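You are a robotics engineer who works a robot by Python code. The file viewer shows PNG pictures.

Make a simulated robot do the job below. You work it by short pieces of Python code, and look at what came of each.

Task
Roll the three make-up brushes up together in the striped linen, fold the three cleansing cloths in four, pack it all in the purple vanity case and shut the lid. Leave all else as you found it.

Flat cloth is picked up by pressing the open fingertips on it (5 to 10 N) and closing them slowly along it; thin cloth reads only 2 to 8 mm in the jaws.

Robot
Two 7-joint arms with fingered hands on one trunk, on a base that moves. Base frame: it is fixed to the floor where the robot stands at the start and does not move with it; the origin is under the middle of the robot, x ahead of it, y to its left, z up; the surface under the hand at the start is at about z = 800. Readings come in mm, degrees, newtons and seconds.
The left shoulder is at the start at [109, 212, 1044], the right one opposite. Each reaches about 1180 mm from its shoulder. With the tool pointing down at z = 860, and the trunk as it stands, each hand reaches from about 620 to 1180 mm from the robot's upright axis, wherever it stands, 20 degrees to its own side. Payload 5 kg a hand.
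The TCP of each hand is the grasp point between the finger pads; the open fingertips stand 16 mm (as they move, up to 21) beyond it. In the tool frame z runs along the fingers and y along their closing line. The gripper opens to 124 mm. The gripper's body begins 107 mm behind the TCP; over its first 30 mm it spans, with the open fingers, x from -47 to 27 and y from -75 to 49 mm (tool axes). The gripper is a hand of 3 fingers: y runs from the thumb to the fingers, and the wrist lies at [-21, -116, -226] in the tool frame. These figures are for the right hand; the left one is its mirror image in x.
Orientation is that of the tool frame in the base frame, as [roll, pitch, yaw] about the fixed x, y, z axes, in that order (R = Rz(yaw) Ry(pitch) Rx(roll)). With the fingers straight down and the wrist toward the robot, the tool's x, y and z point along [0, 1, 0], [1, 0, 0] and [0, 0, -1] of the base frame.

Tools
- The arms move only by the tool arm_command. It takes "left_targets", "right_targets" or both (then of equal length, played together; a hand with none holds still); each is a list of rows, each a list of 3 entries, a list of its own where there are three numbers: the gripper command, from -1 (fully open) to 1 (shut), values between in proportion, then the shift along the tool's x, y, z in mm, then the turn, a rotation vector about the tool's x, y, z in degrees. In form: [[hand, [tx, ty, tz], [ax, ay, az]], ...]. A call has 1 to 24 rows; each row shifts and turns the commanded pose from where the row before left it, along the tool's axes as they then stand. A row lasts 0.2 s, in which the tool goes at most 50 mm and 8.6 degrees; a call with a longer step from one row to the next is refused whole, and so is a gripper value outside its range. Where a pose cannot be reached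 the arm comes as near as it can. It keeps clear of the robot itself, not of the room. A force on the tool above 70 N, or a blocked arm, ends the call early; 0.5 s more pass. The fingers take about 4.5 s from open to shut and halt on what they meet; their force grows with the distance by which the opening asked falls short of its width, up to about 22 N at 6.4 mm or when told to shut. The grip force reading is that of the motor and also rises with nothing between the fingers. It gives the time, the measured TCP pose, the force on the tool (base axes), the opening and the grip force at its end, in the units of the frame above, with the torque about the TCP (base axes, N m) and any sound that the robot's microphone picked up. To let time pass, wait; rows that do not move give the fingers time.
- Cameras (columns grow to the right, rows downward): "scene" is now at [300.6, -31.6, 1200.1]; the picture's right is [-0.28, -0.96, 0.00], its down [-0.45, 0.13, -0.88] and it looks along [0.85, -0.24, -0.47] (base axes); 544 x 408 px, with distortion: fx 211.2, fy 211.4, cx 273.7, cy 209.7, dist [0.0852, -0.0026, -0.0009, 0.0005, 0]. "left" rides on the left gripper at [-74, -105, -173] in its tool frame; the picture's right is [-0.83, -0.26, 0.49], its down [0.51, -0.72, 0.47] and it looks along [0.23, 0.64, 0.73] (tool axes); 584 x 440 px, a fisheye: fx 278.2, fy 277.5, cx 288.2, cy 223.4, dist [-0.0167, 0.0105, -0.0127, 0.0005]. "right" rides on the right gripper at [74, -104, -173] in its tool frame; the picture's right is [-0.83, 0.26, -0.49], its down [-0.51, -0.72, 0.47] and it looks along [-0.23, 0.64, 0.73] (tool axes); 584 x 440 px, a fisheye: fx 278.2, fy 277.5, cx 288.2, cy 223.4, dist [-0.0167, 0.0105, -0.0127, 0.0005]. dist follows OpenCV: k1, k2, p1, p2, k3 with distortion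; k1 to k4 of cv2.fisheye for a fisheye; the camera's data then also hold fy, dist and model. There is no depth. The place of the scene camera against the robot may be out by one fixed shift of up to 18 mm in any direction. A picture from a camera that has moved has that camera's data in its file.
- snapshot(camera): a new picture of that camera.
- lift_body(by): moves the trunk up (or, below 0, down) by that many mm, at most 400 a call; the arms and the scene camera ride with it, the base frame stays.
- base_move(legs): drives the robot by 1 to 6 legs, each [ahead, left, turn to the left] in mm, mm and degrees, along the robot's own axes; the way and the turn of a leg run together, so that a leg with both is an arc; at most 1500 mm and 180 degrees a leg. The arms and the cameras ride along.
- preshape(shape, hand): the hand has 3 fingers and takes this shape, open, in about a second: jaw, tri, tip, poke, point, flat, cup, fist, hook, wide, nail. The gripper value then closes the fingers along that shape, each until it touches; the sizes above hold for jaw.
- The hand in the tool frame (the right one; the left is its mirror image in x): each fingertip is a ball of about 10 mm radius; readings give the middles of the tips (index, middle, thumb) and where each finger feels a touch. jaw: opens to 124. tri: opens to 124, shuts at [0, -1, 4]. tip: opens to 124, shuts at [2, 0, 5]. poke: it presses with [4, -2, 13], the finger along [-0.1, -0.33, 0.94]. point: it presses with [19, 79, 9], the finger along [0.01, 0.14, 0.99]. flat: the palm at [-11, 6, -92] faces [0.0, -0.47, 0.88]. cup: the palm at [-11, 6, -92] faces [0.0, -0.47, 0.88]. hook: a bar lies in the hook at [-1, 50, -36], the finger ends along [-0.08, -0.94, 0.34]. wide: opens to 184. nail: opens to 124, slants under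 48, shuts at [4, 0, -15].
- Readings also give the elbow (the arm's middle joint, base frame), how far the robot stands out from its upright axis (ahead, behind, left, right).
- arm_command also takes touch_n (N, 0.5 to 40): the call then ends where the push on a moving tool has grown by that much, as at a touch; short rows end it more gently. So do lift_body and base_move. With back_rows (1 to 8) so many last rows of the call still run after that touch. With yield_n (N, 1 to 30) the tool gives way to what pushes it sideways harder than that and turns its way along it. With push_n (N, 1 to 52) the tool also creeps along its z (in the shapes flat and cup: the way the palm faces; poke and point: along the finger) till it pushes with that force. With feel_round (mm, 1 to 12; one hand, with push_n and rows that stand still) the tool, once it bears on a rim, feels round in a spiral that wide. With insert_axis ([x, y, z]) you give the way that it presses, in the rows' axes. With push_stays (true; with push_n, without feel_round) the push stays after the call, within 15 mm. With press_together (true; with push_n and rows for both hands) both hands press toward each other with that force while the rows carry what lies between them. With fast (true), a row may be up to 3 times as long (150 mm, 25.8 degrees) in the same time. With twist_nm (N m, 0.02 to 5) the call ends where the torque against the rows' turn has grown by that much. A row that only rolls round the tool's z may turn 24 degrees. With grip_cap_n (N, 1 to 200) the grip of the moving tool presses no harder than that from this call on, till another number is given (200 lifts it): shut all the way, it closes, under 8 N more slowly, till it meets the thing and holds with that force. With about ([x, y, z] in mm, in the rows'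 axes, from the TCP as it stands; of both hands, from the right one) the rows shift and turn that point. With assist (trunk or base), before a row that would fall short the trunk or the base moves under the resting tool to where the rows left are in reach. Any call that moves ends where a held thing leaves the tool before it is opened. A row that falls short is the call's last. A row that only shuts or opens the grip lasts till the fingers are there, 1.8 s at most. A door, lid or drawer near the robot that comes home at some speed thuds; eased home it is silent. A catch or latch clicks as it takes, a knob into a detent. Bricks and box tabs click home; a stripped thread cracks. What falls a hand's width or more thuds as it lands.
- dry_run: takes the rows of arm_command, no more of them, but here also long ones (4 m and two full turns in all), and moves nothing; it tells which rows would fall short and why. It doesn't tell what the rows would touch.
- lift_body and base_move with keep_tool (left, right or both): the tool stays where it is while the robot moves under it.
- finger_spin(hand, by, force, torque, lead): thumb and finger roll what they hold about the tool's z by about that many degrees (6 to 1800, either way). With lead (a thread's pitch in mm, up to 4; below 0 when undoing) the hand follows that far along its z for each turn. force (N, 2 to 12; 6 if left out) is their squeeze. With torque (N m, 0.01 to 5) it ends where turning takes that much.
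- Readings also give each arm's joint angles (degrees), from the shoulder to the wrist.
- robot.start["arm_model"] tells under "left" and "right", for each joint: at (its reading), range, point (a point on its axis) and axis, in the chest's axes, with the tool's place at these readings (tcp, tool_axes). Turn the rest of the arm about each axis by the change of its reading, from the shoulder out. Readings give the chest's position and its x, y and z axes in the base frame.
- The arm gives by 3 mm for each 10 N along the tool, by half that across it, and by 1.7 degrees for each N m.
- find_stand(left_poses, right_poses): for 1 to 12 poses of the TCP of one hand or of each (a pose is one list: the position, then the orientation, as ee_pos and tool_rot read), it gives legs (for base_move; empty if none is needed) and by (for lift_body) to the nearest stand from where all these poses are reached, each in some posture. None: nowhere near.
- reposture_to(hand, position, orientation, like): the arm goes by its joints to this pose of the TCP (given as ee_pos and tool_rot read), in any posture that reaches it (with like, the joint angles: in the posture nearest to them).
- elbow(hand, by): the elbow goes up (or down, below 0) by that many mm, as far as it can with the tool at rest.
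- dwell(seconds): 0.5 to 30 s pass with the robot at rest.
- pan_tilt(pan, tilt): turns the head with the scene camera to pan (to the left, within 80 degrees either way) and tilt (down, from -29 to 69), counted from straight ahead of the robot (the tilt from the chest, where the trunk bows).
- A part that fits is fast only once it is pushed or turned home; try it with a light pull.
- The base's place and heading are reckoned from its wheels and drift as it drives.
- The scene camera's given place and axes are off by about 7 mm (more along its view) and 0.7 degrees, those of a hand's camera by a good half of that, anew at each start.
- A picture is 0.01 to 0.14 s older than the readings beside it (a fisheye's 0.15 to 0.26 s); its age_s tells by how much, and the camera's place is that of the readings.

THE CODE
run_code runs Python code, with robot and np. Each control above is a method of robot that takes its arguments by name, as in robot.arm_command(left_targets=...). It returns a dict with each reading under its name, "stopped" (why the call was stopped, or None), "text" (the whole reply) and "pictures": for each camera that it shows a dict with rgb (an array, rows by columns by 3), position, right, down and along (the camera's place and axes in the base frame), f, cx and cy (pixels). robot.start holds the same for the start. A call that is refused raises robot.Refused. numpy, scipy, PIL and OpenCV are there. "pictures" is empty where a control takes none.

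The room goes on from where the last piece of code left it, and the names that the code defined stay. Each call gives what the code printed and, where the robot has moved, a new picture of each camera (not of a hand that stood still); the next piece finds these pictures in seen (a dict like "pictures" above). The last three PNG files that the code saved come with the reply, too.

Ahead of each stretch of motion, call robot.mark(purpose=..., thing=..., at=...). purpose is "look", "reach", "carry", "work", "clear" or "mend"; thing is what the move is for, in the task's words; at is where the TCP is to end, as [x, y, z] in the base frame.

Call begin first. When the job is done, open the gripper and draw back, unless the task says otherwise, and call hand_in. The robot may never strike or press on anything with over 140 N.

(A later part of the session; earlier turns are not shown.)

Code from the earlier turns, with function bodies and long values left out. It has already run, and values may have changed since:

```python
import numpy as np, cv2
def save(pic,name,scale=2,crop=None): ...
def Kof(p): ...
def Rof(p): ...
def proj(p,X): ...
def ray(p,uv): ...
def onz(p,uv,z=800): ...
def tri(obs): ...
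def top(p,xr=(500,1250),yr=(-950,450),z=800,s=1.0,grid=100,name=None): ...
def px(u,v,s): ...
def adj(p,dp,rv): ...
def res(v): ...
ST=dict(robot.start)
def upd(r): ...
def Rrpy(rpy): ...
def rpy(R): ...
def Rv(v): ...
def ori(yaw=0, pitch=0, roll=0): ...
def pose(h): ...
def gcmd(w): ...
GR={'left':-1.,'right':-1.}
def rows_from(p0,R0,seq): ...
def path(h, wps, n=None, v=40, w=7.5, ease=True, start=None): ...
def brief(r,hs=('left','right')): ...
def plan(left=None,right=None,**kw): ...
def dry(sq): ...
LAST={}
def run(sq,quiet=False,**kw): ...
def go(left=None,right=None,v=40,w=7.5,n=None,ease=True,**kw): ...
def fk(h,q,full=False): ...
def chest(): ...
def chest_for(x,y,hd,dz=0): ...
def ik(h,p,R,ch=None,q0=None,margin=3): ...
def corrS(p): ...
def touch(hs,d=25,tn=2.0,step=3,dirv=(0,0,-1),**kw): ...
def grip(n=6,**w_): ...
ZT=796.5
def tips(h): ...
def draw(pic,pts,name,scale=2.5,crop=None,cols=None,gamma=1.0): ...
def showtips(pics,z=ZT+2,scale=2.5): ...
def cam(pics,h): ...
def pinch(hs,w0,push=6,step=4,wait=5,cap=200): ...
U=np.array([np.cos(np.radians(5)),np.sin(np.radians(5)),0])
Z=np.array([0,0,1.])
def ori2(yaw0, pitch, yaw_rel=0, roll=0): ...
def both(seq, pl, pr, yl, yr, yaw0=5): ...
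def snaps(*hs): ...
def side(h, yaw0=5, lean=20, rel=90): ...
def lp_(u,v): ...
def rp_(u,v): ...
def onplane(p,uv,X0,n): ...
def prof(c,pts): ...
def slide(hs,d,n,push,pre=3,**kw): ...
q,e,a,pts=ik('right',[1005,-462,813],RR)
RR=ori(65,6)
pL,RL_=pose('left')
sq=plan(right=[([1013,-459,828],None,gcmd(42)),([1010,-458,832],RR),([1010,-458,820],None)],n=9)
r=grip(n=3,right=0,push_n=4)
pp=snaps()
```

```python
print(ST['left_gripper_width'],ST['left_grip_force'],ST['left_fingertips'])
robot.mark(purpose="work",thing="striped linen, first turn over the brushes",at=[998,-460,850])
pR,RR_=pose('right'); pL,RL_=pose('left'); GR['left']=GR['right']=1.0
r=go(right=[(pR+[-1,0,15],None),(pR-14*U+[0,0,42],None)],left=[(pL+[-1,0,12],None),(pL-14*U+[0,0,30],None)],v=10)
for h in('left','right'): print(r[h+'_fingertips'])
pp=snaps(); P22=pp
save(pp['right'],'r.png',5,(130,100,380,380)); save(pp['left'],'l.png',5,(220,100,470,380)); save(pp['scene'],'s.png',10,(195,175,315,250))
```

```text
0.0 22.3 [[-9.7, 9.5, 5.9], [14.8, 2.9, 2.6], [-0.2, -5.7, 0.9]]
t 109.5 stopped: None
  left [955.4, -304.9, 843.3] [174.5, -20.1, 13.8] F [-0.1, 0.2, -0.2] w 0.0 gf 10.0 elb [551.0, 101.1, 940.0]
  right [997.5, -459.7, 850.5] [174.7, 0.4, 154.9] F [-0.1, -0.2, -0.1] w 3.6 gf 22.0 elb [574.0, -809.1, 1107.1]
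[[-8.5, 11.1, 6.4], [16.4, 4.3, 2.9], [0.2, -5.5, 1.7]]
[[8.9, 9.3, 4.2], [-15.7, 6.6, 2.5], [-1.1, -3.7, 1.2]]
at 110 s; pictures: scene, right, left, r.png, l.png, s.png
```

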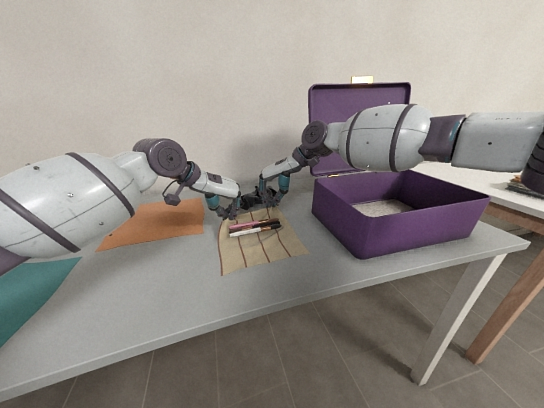

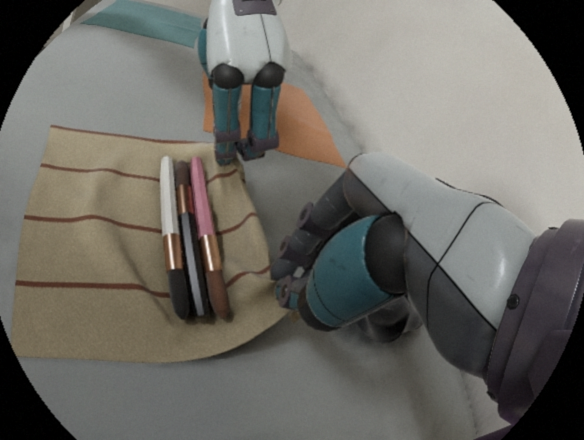

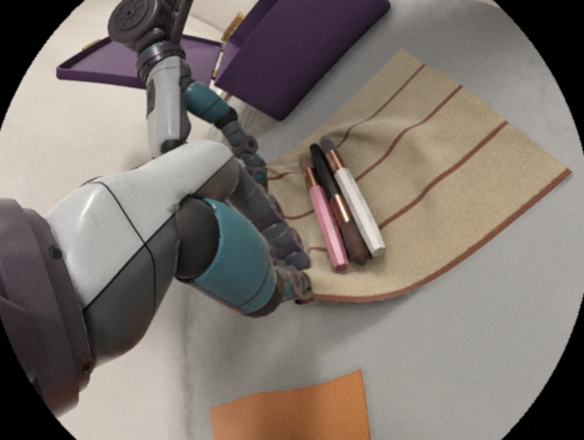

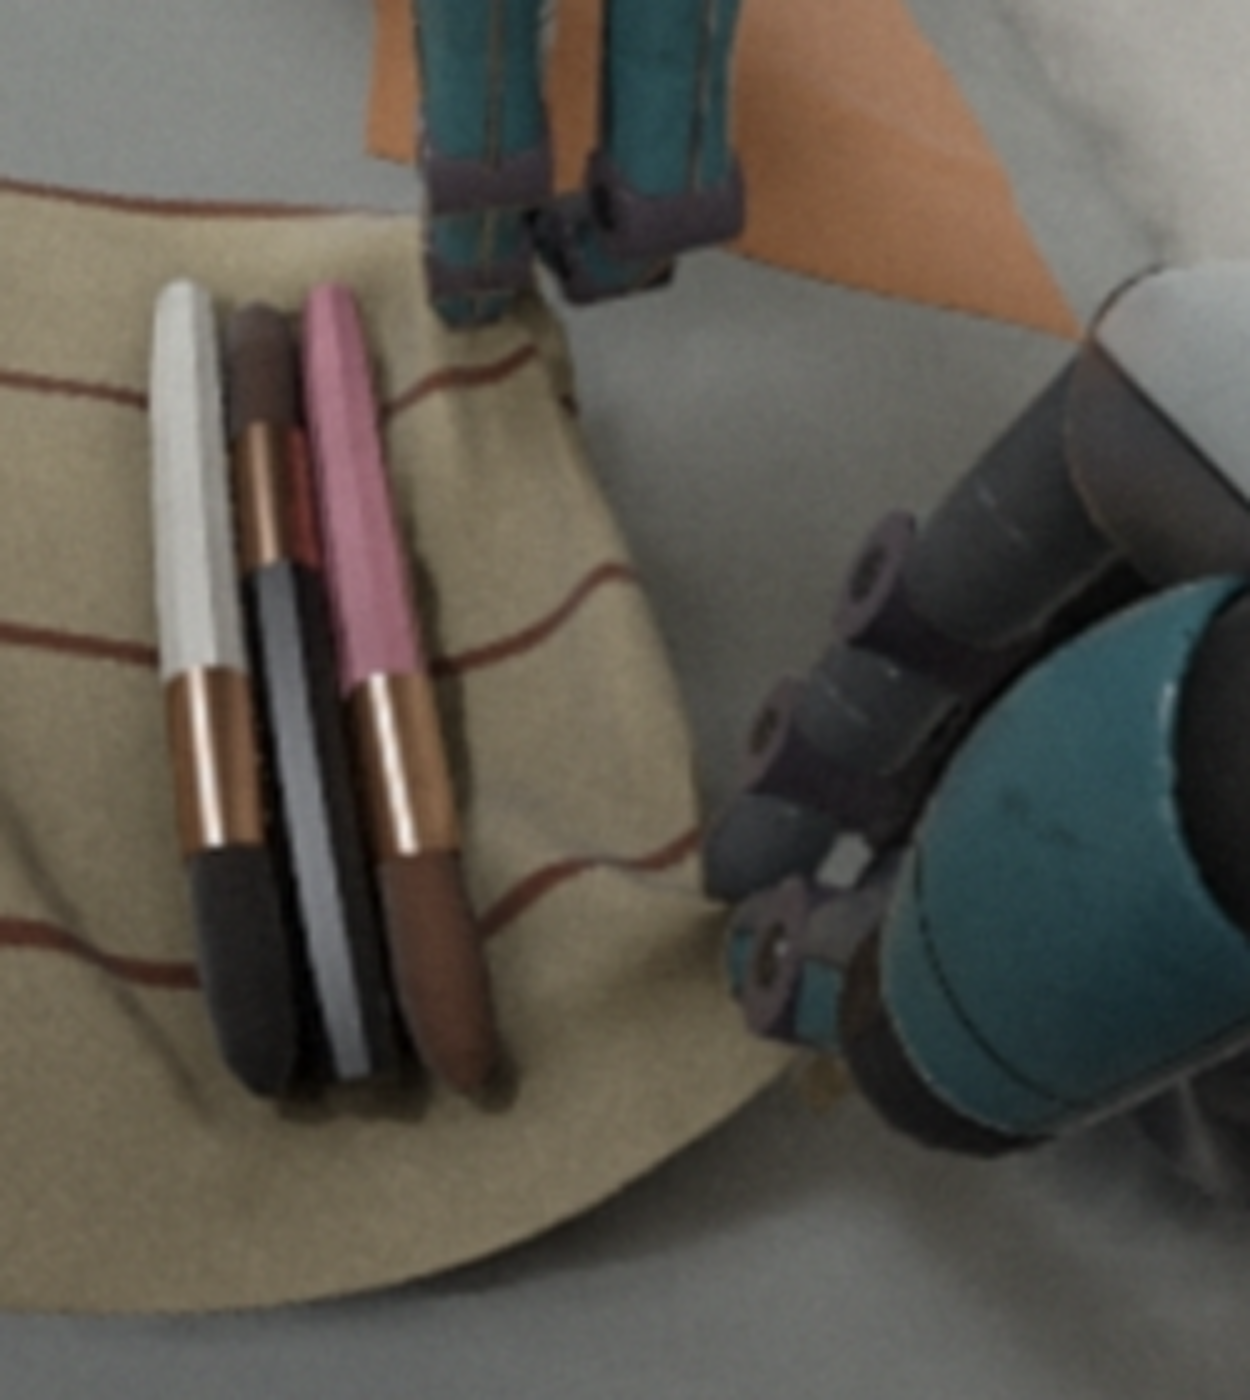

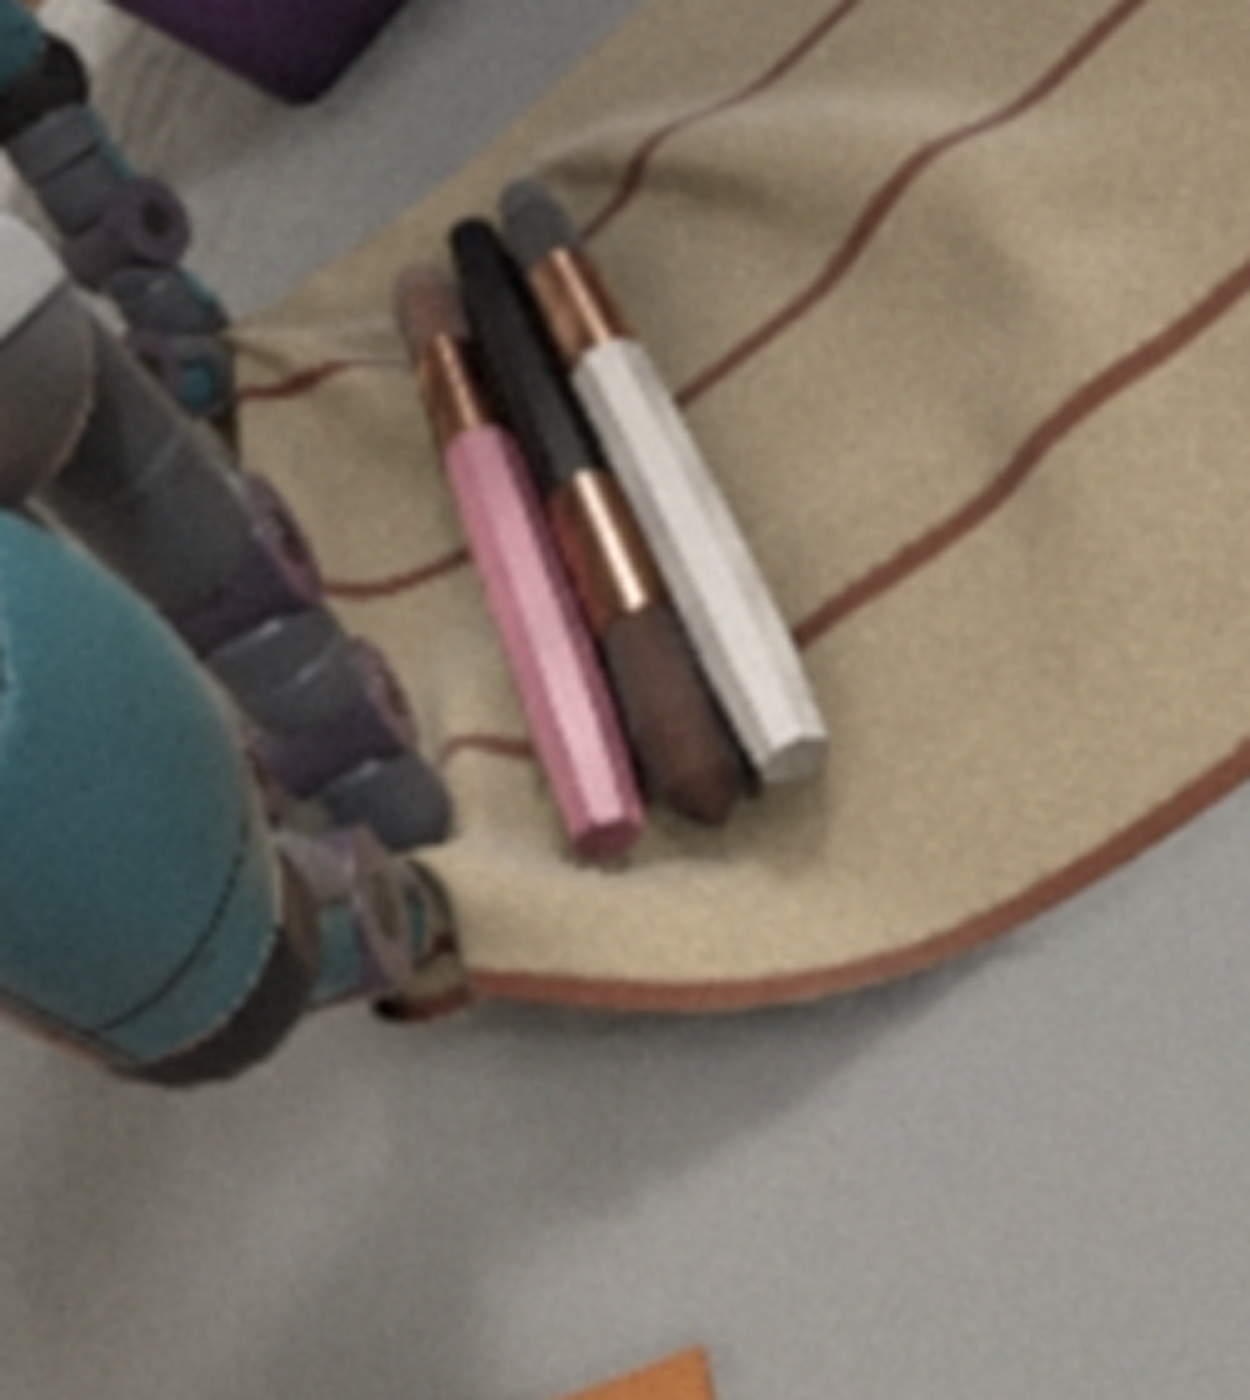

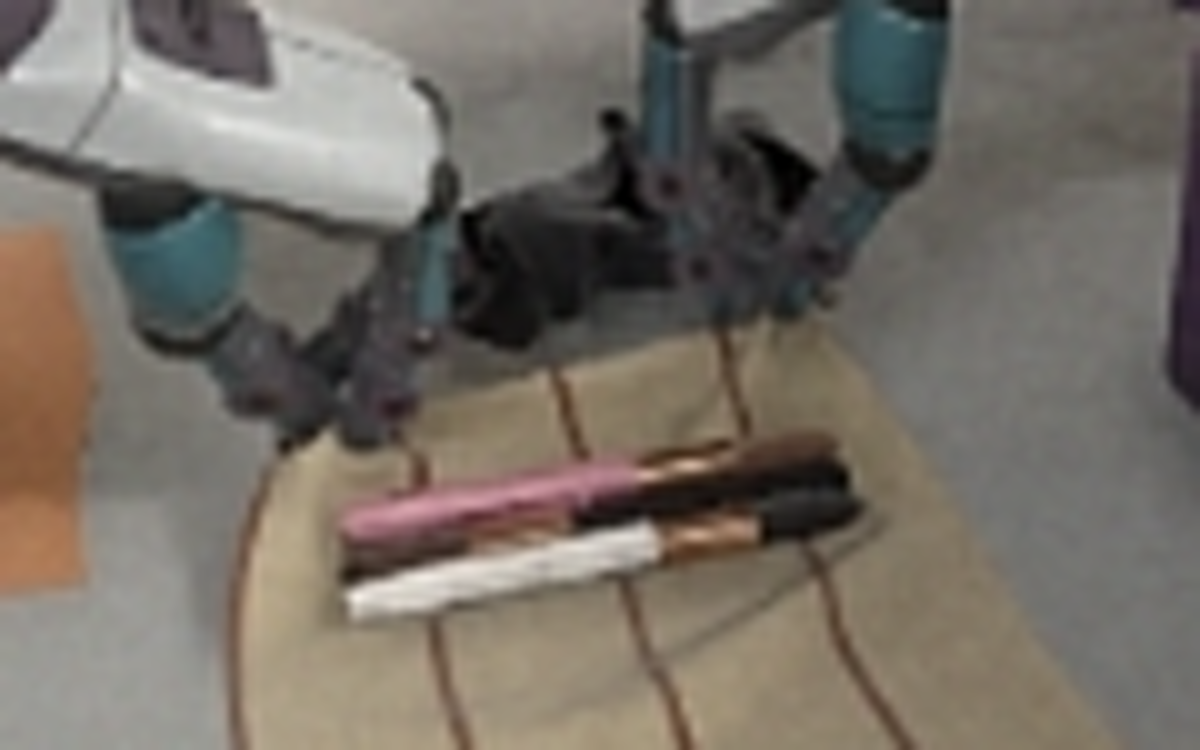

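```python
robot.mark(purpose="work",thing="striped linen, first turn over the brushes",at=[911,-466,834])
def tilt(R,deg,yaw0=5): return Rv([0,0,yaw0])@Rv([0,-deg,0])@Rv([0,0,-yaw0])@R
RL0=pose('left')[1]; RR0=pose('right')[1]; RR1=Rv([0,0,12])@RR0
sq=plan(left=[([944,-305,848],tilt(RL0,7)),([930,-305,847],tilt(RL0,15)),([918,-305,840],tilt(RL0,22)),([909,-305,833],tilt(RL0,28))],
        right=[([975,-461,862],tilt(RR0,8)),([948,-463,862],tilt(Rv([0,0,6])@RR0,18)),([925,-465,850],tilt(RR1,28)),([911,-466,835],tilt(RR1,35))],v=12,w=4)
print(len(sq['left'])); dry(sq)
r=run(sq)
pp=snaps(); P23=pp
save(pp['right'],'r.png',4,(100,60,420,400)); save(pp['left'],'l.png',4,(180,60,500,400)); save(pp['scene'],'s.png',10,(195,175,315,260))
```

```text
11
every row is in reach
left fingertips at the last pose, as now bent (base frame): [[909.0, -318.0, 824.0], [922.0, -306.0, 844.0], [910.0, -300.0, 832.0]]
right fingertips at the last pose, as now bent (base frame): [[908.0, -454.0, 829.0], [926.0, -462.0, 842.0], [911.0, -470.0, 833.0]]
t 112.3 stopped: None
  left [908.9, -304.8, 833.6] [168.4, -47.5, 17.4] F [-0.3, 0.0, -0.6] w 0.0 gf 10.1 elb [491.1, 163.9, 887.0]
  right [911.5, -465.8, 834.7] [162.5, 33.3, 163.1] F [0.7, 0.6, -0.4] w 3.5 gf 21.6 elb [476.2, -918.1, 1093.0]
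at 112 s; pictures: scene, right, left, r.png, l.png, s.png
```

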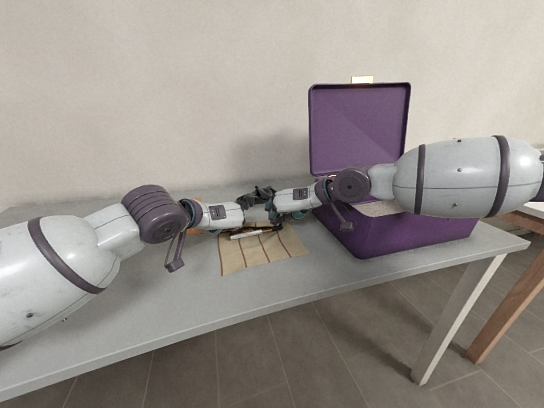

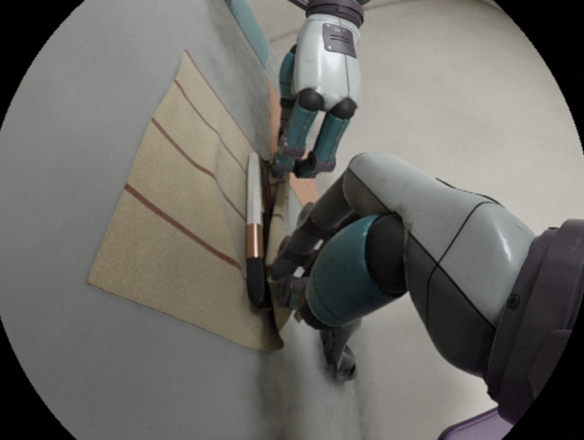

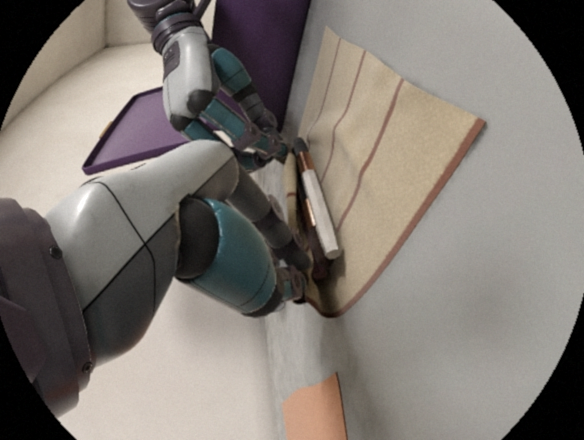

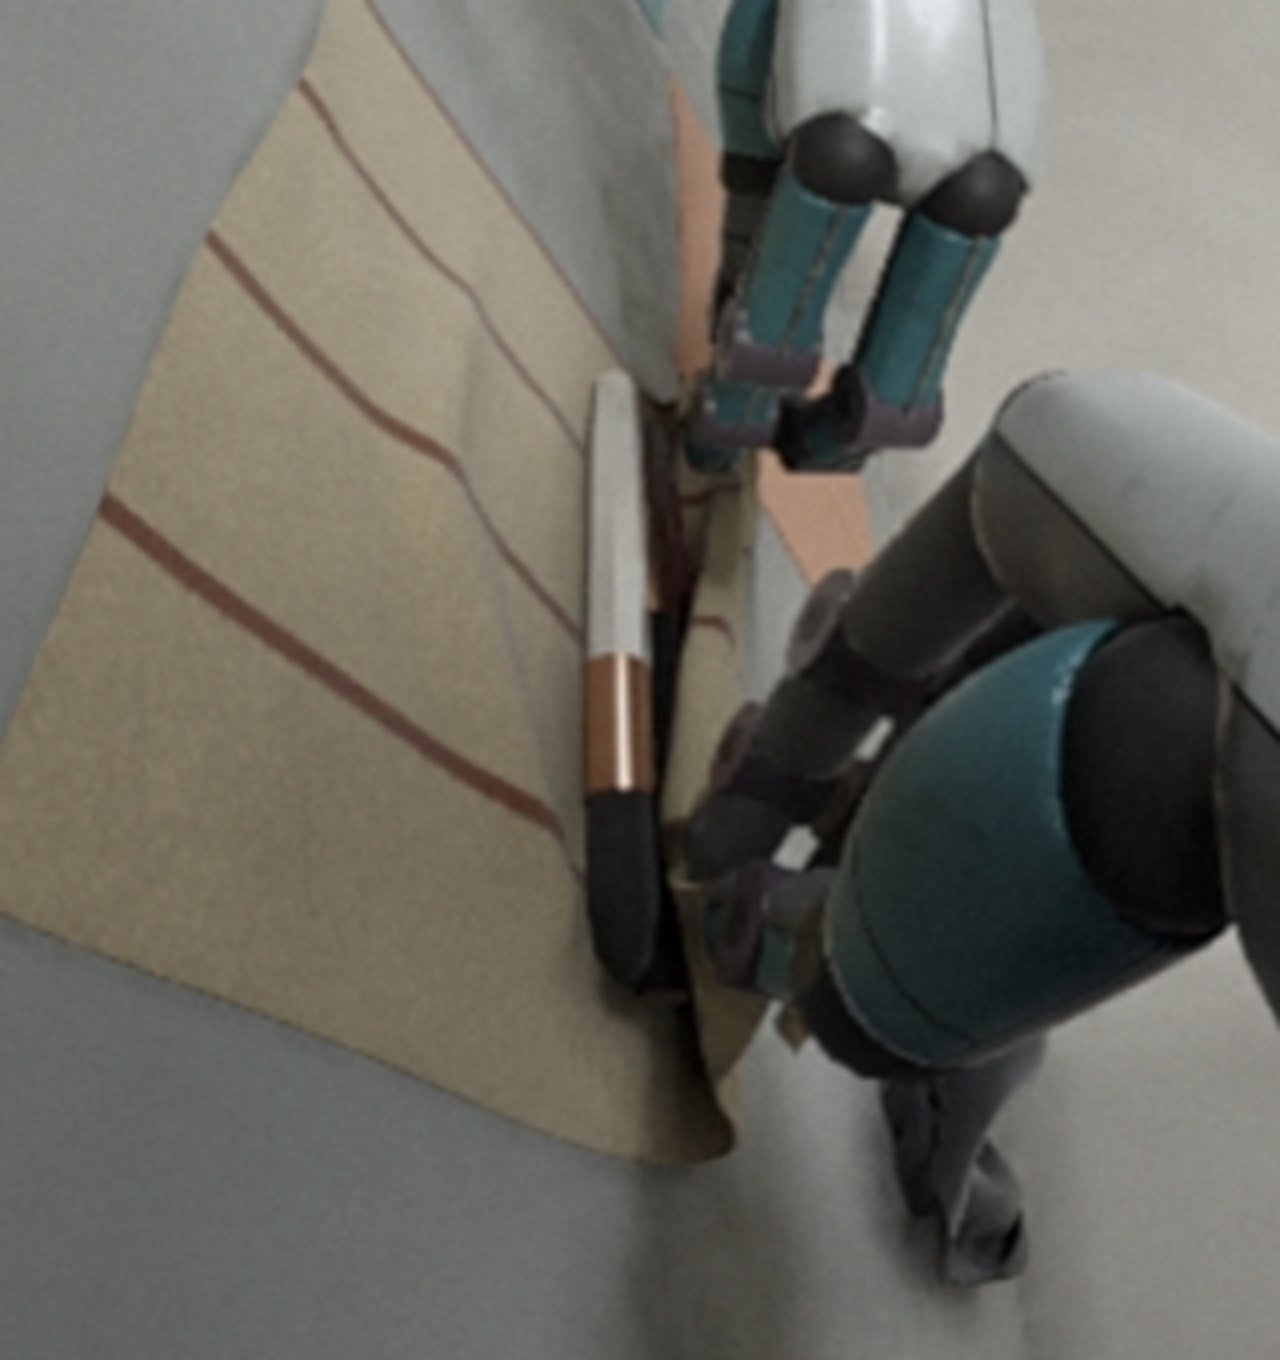

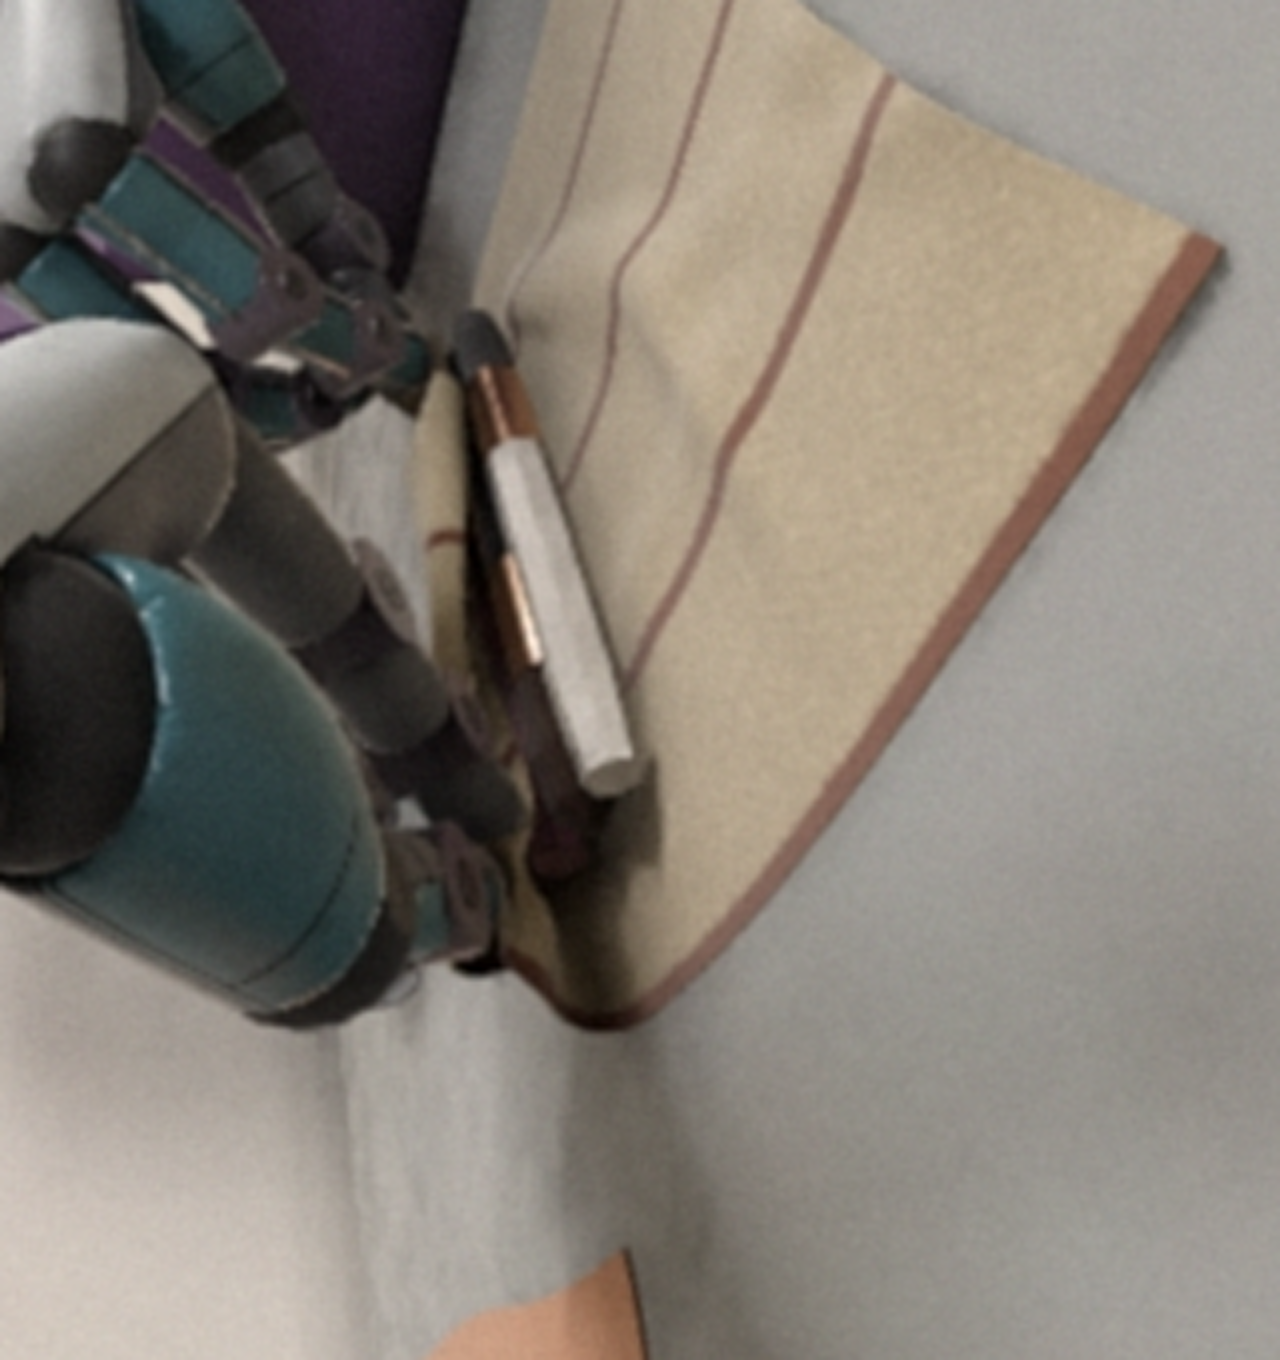

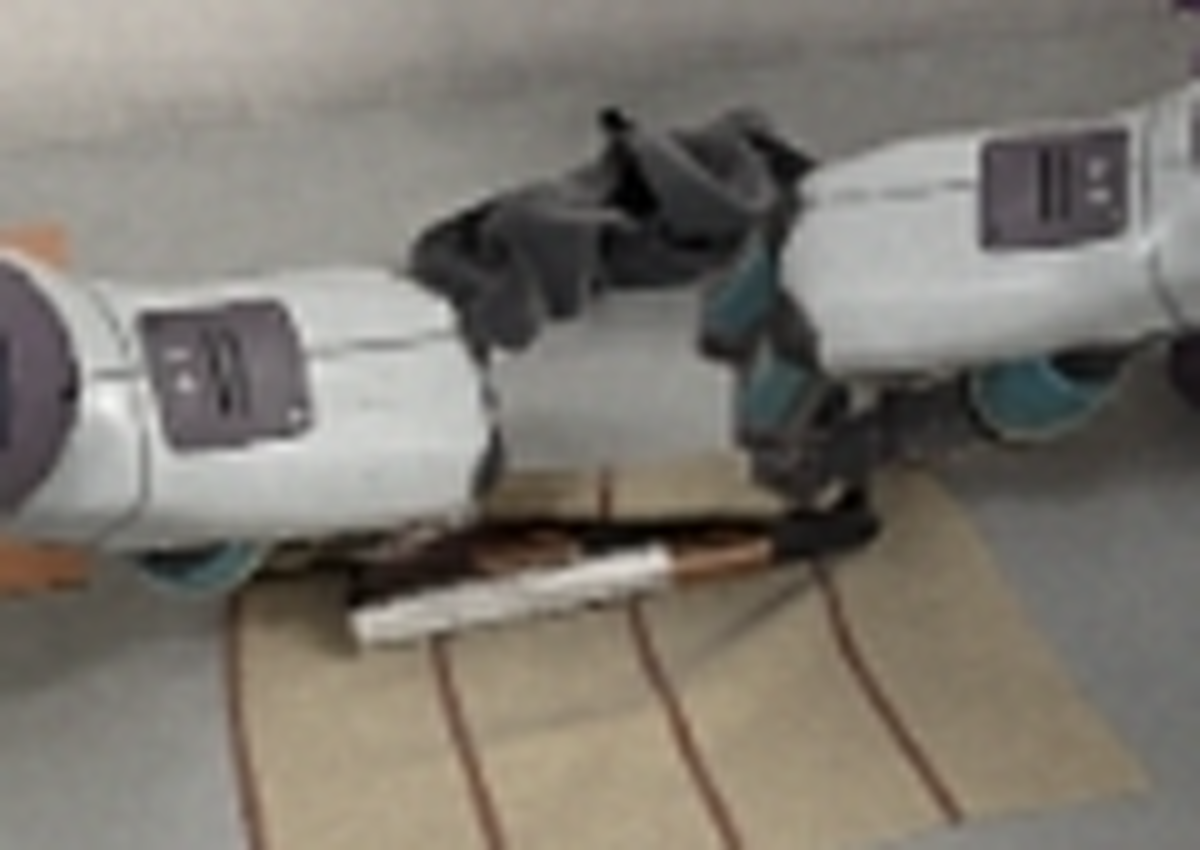

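```python
robot.mark(purpose="clear",thing="striped linen, first turn over the brushes",at=[900,-466,885])
pR,RR_=pose('right'); pL,RL_=pose('left')
run({'left':[(pL-3*U,RL_,1.0),(pL-5*U,RL_,1.0),(pL-5*U,RL_,gcmd(22))],'right':[(pR-3*U+Z,RR_,1.0),(pR-5*U+2*Z,RR_,1.0),(pR-5*U+2*Z,RR_,gcmd(22))]},quiet=True)
r=go(left=[(pL-7*U+22*Z,tilt(RL_,-4),gcmd(36)),([900,-298,885],side('left',lean=20))],right=[(pR-7*U+22*Z,tilt(RR_,-4),gcmd(36)),([905,-472,885],side('right',lean=15,rel=80))],v=15,w=6)
pp=snaps(); P24=pp
save(pp['right'],'r.png',5,(150,100,380,380)); save(pp['left'],'l.png',5,(220,100,450,380)); save(pp['scene'],'s.png',10,(195,195,315,280))
```

```text
t 115.7 stopped: None
  left [899.1, -298.4, 885.2] [177.9, -20.2, 4.6] F [-0.2, -0.3, -0.2] w 35.6 gf 0.1 elb [542.0, 126.9, 966.2]
  right [904.7, -472.1, 885.0] [175.6, 14.8, 174.5] F [-0.2, 0.2, 0.0] w 37.8 gf 0.1 elb [512.9, -879.0, 1124.0]
at 116 s; pictures: scene, right, left, r.png, l.png, s.png
```

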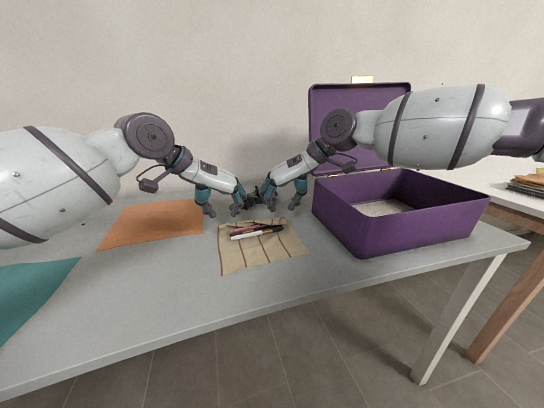

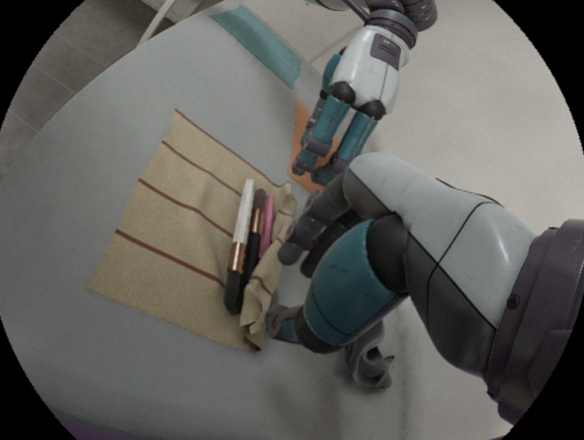

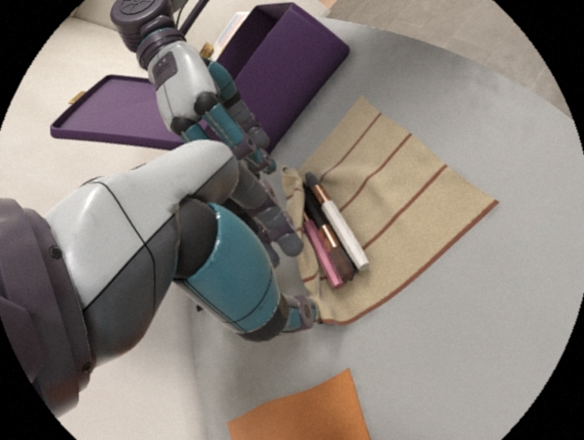

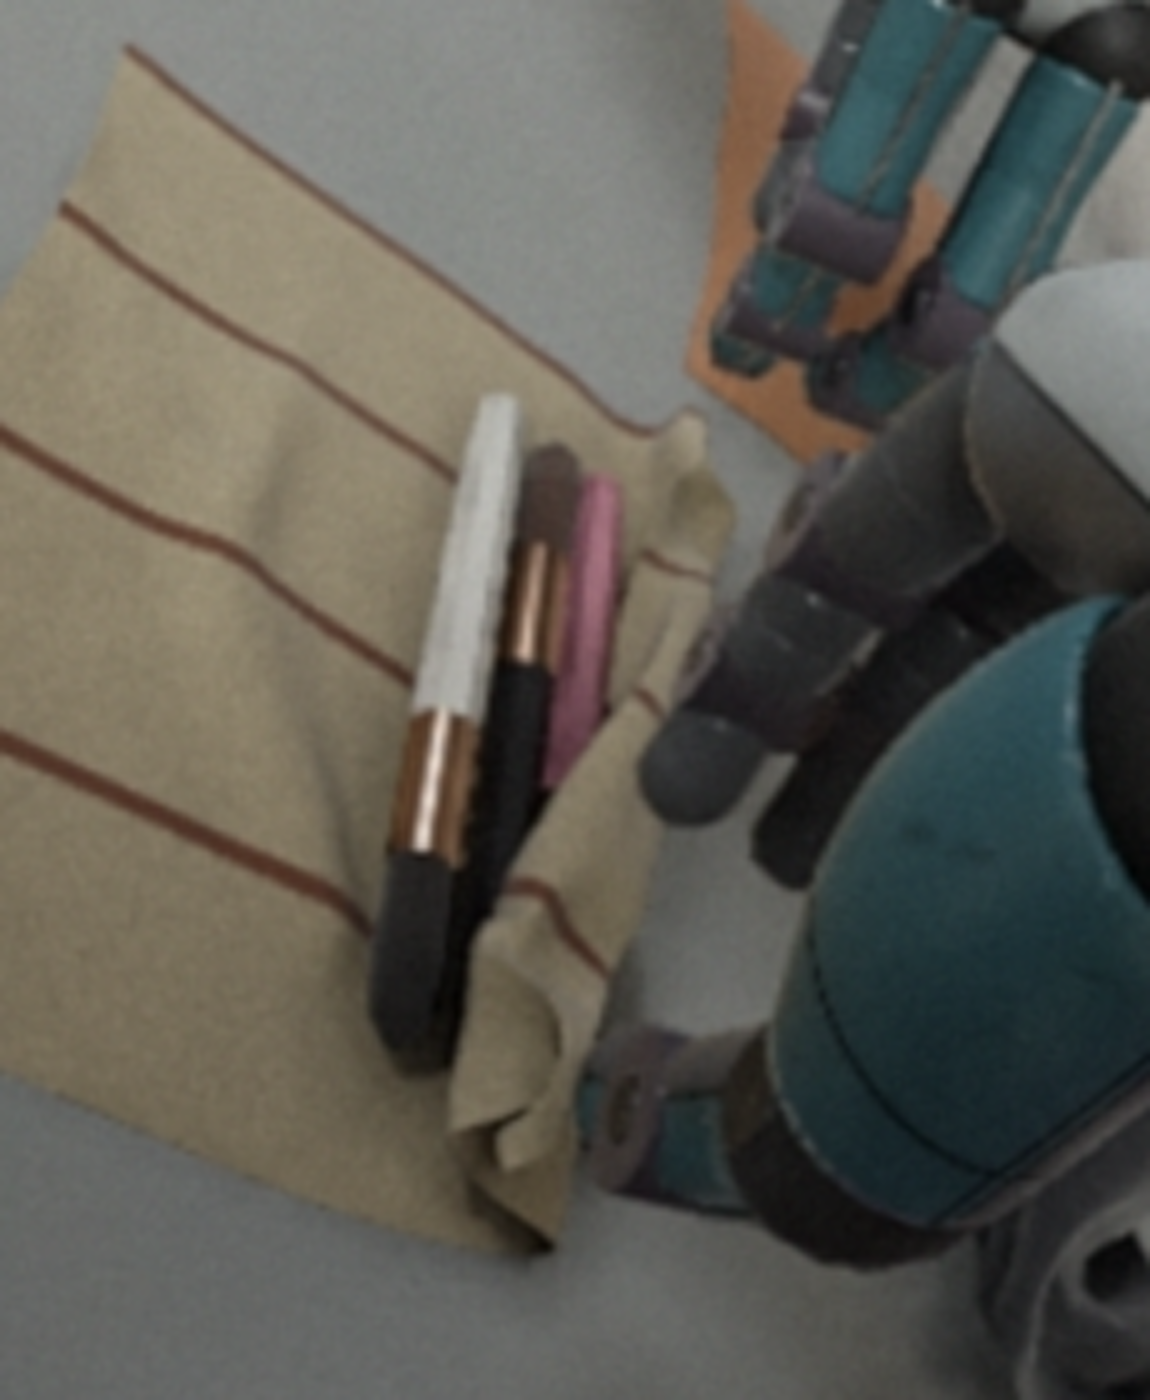

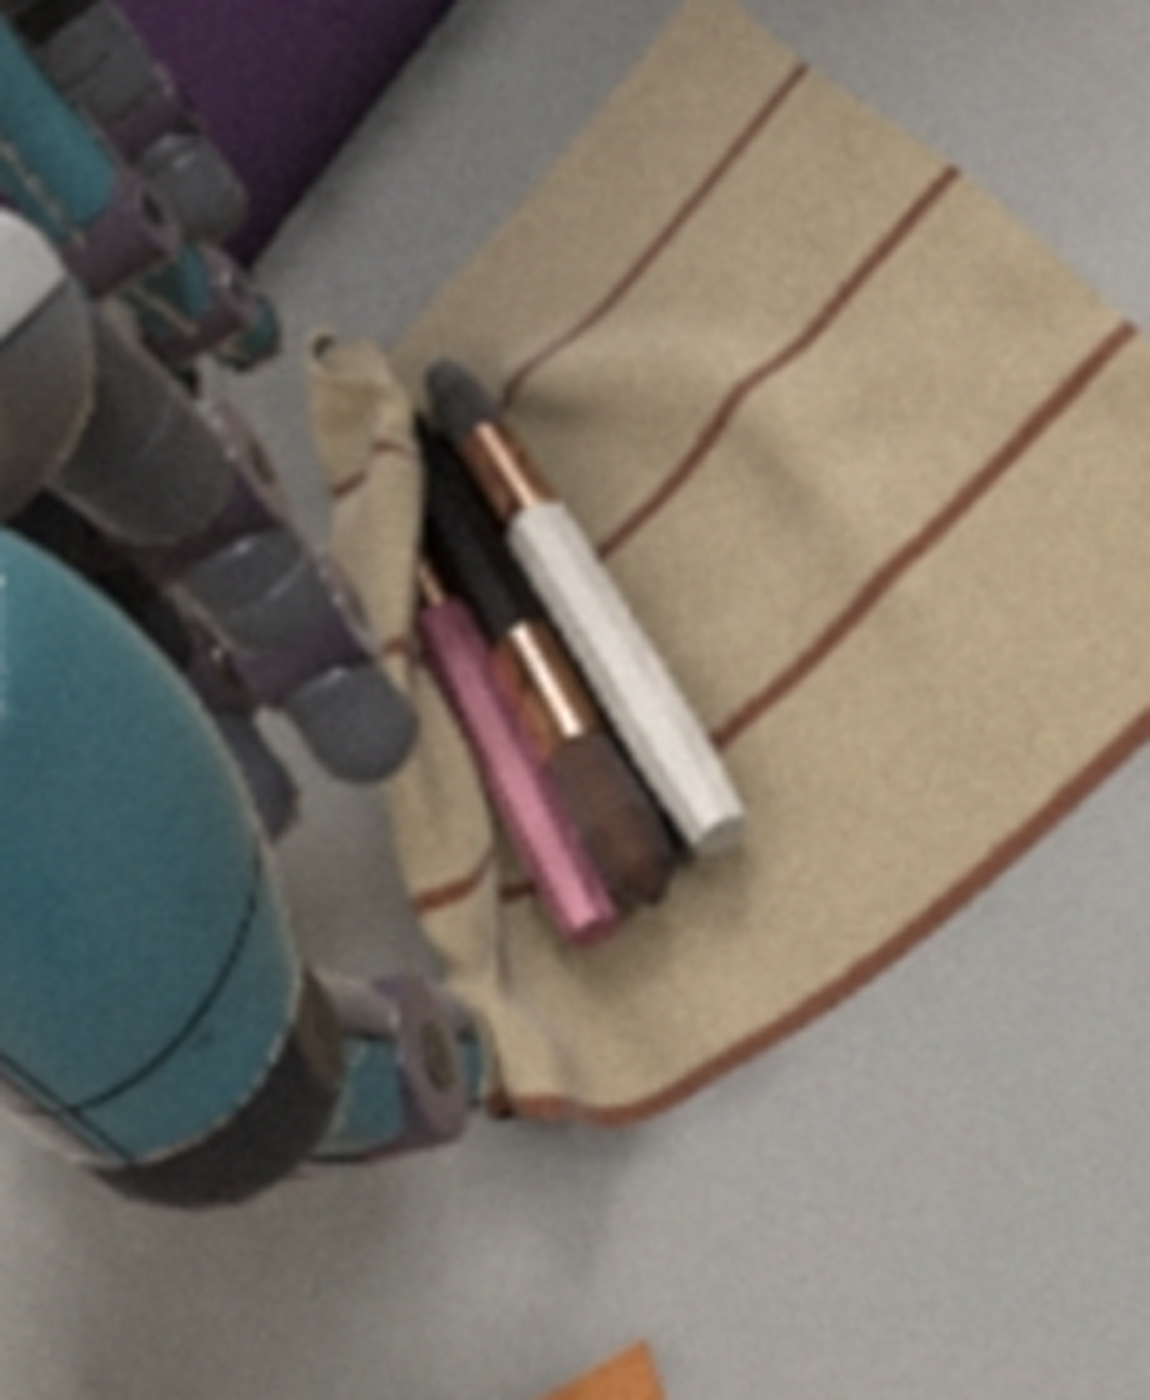

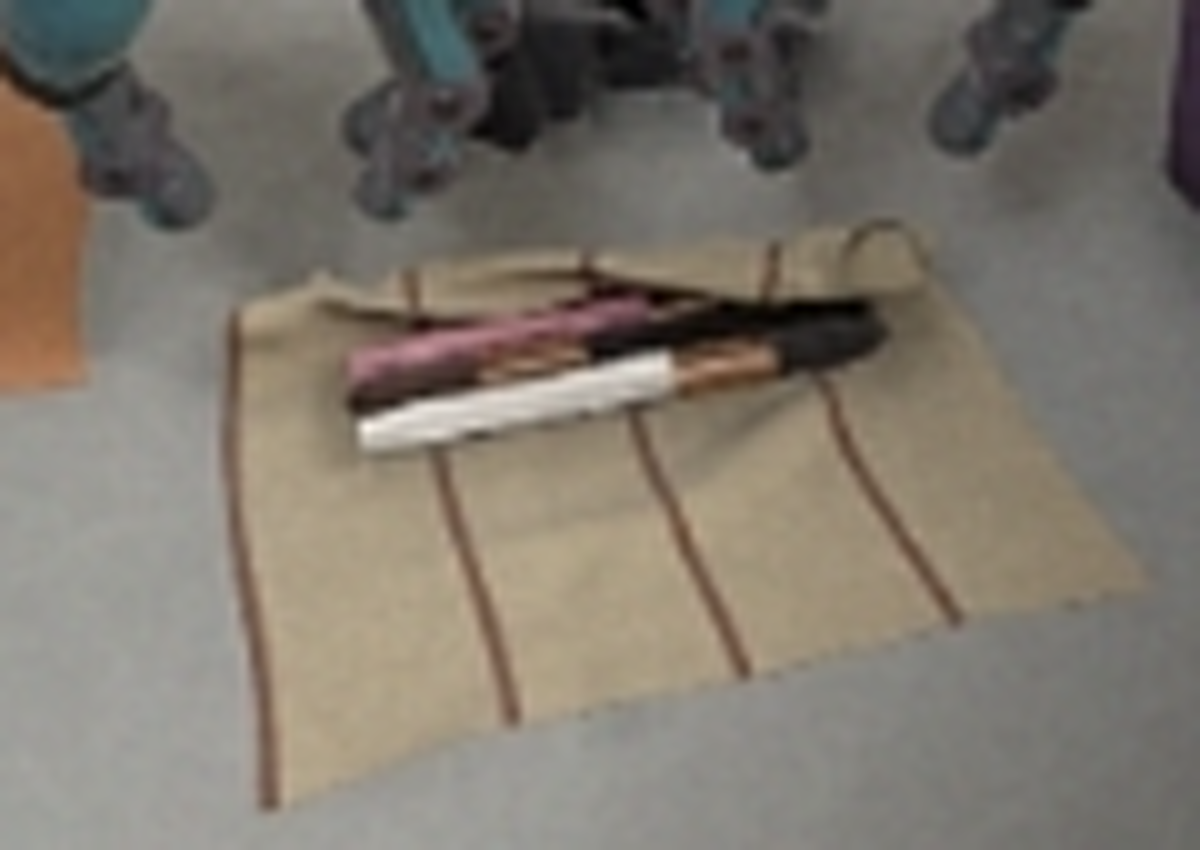

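```python
Lc_,Rc_=cam(pp,'left'),cam(pp,'right')
top(Lc_,(700,1020),(-560,-240),z=ZT+14,s=3.2,grid=20,name='l2.png')
top(Rc_,(700,1020),(-560,-240),z=ZT+14,s=3.2,grid=20,name='r2.png')
top(corrS(pp['scene']),(600,1020),(-580,-220),z=ZT+2,s=2.5,grid=20,name='s2.png')
```

```text
at 116 s; pictures: l2.png, r2.png, s2.png
```

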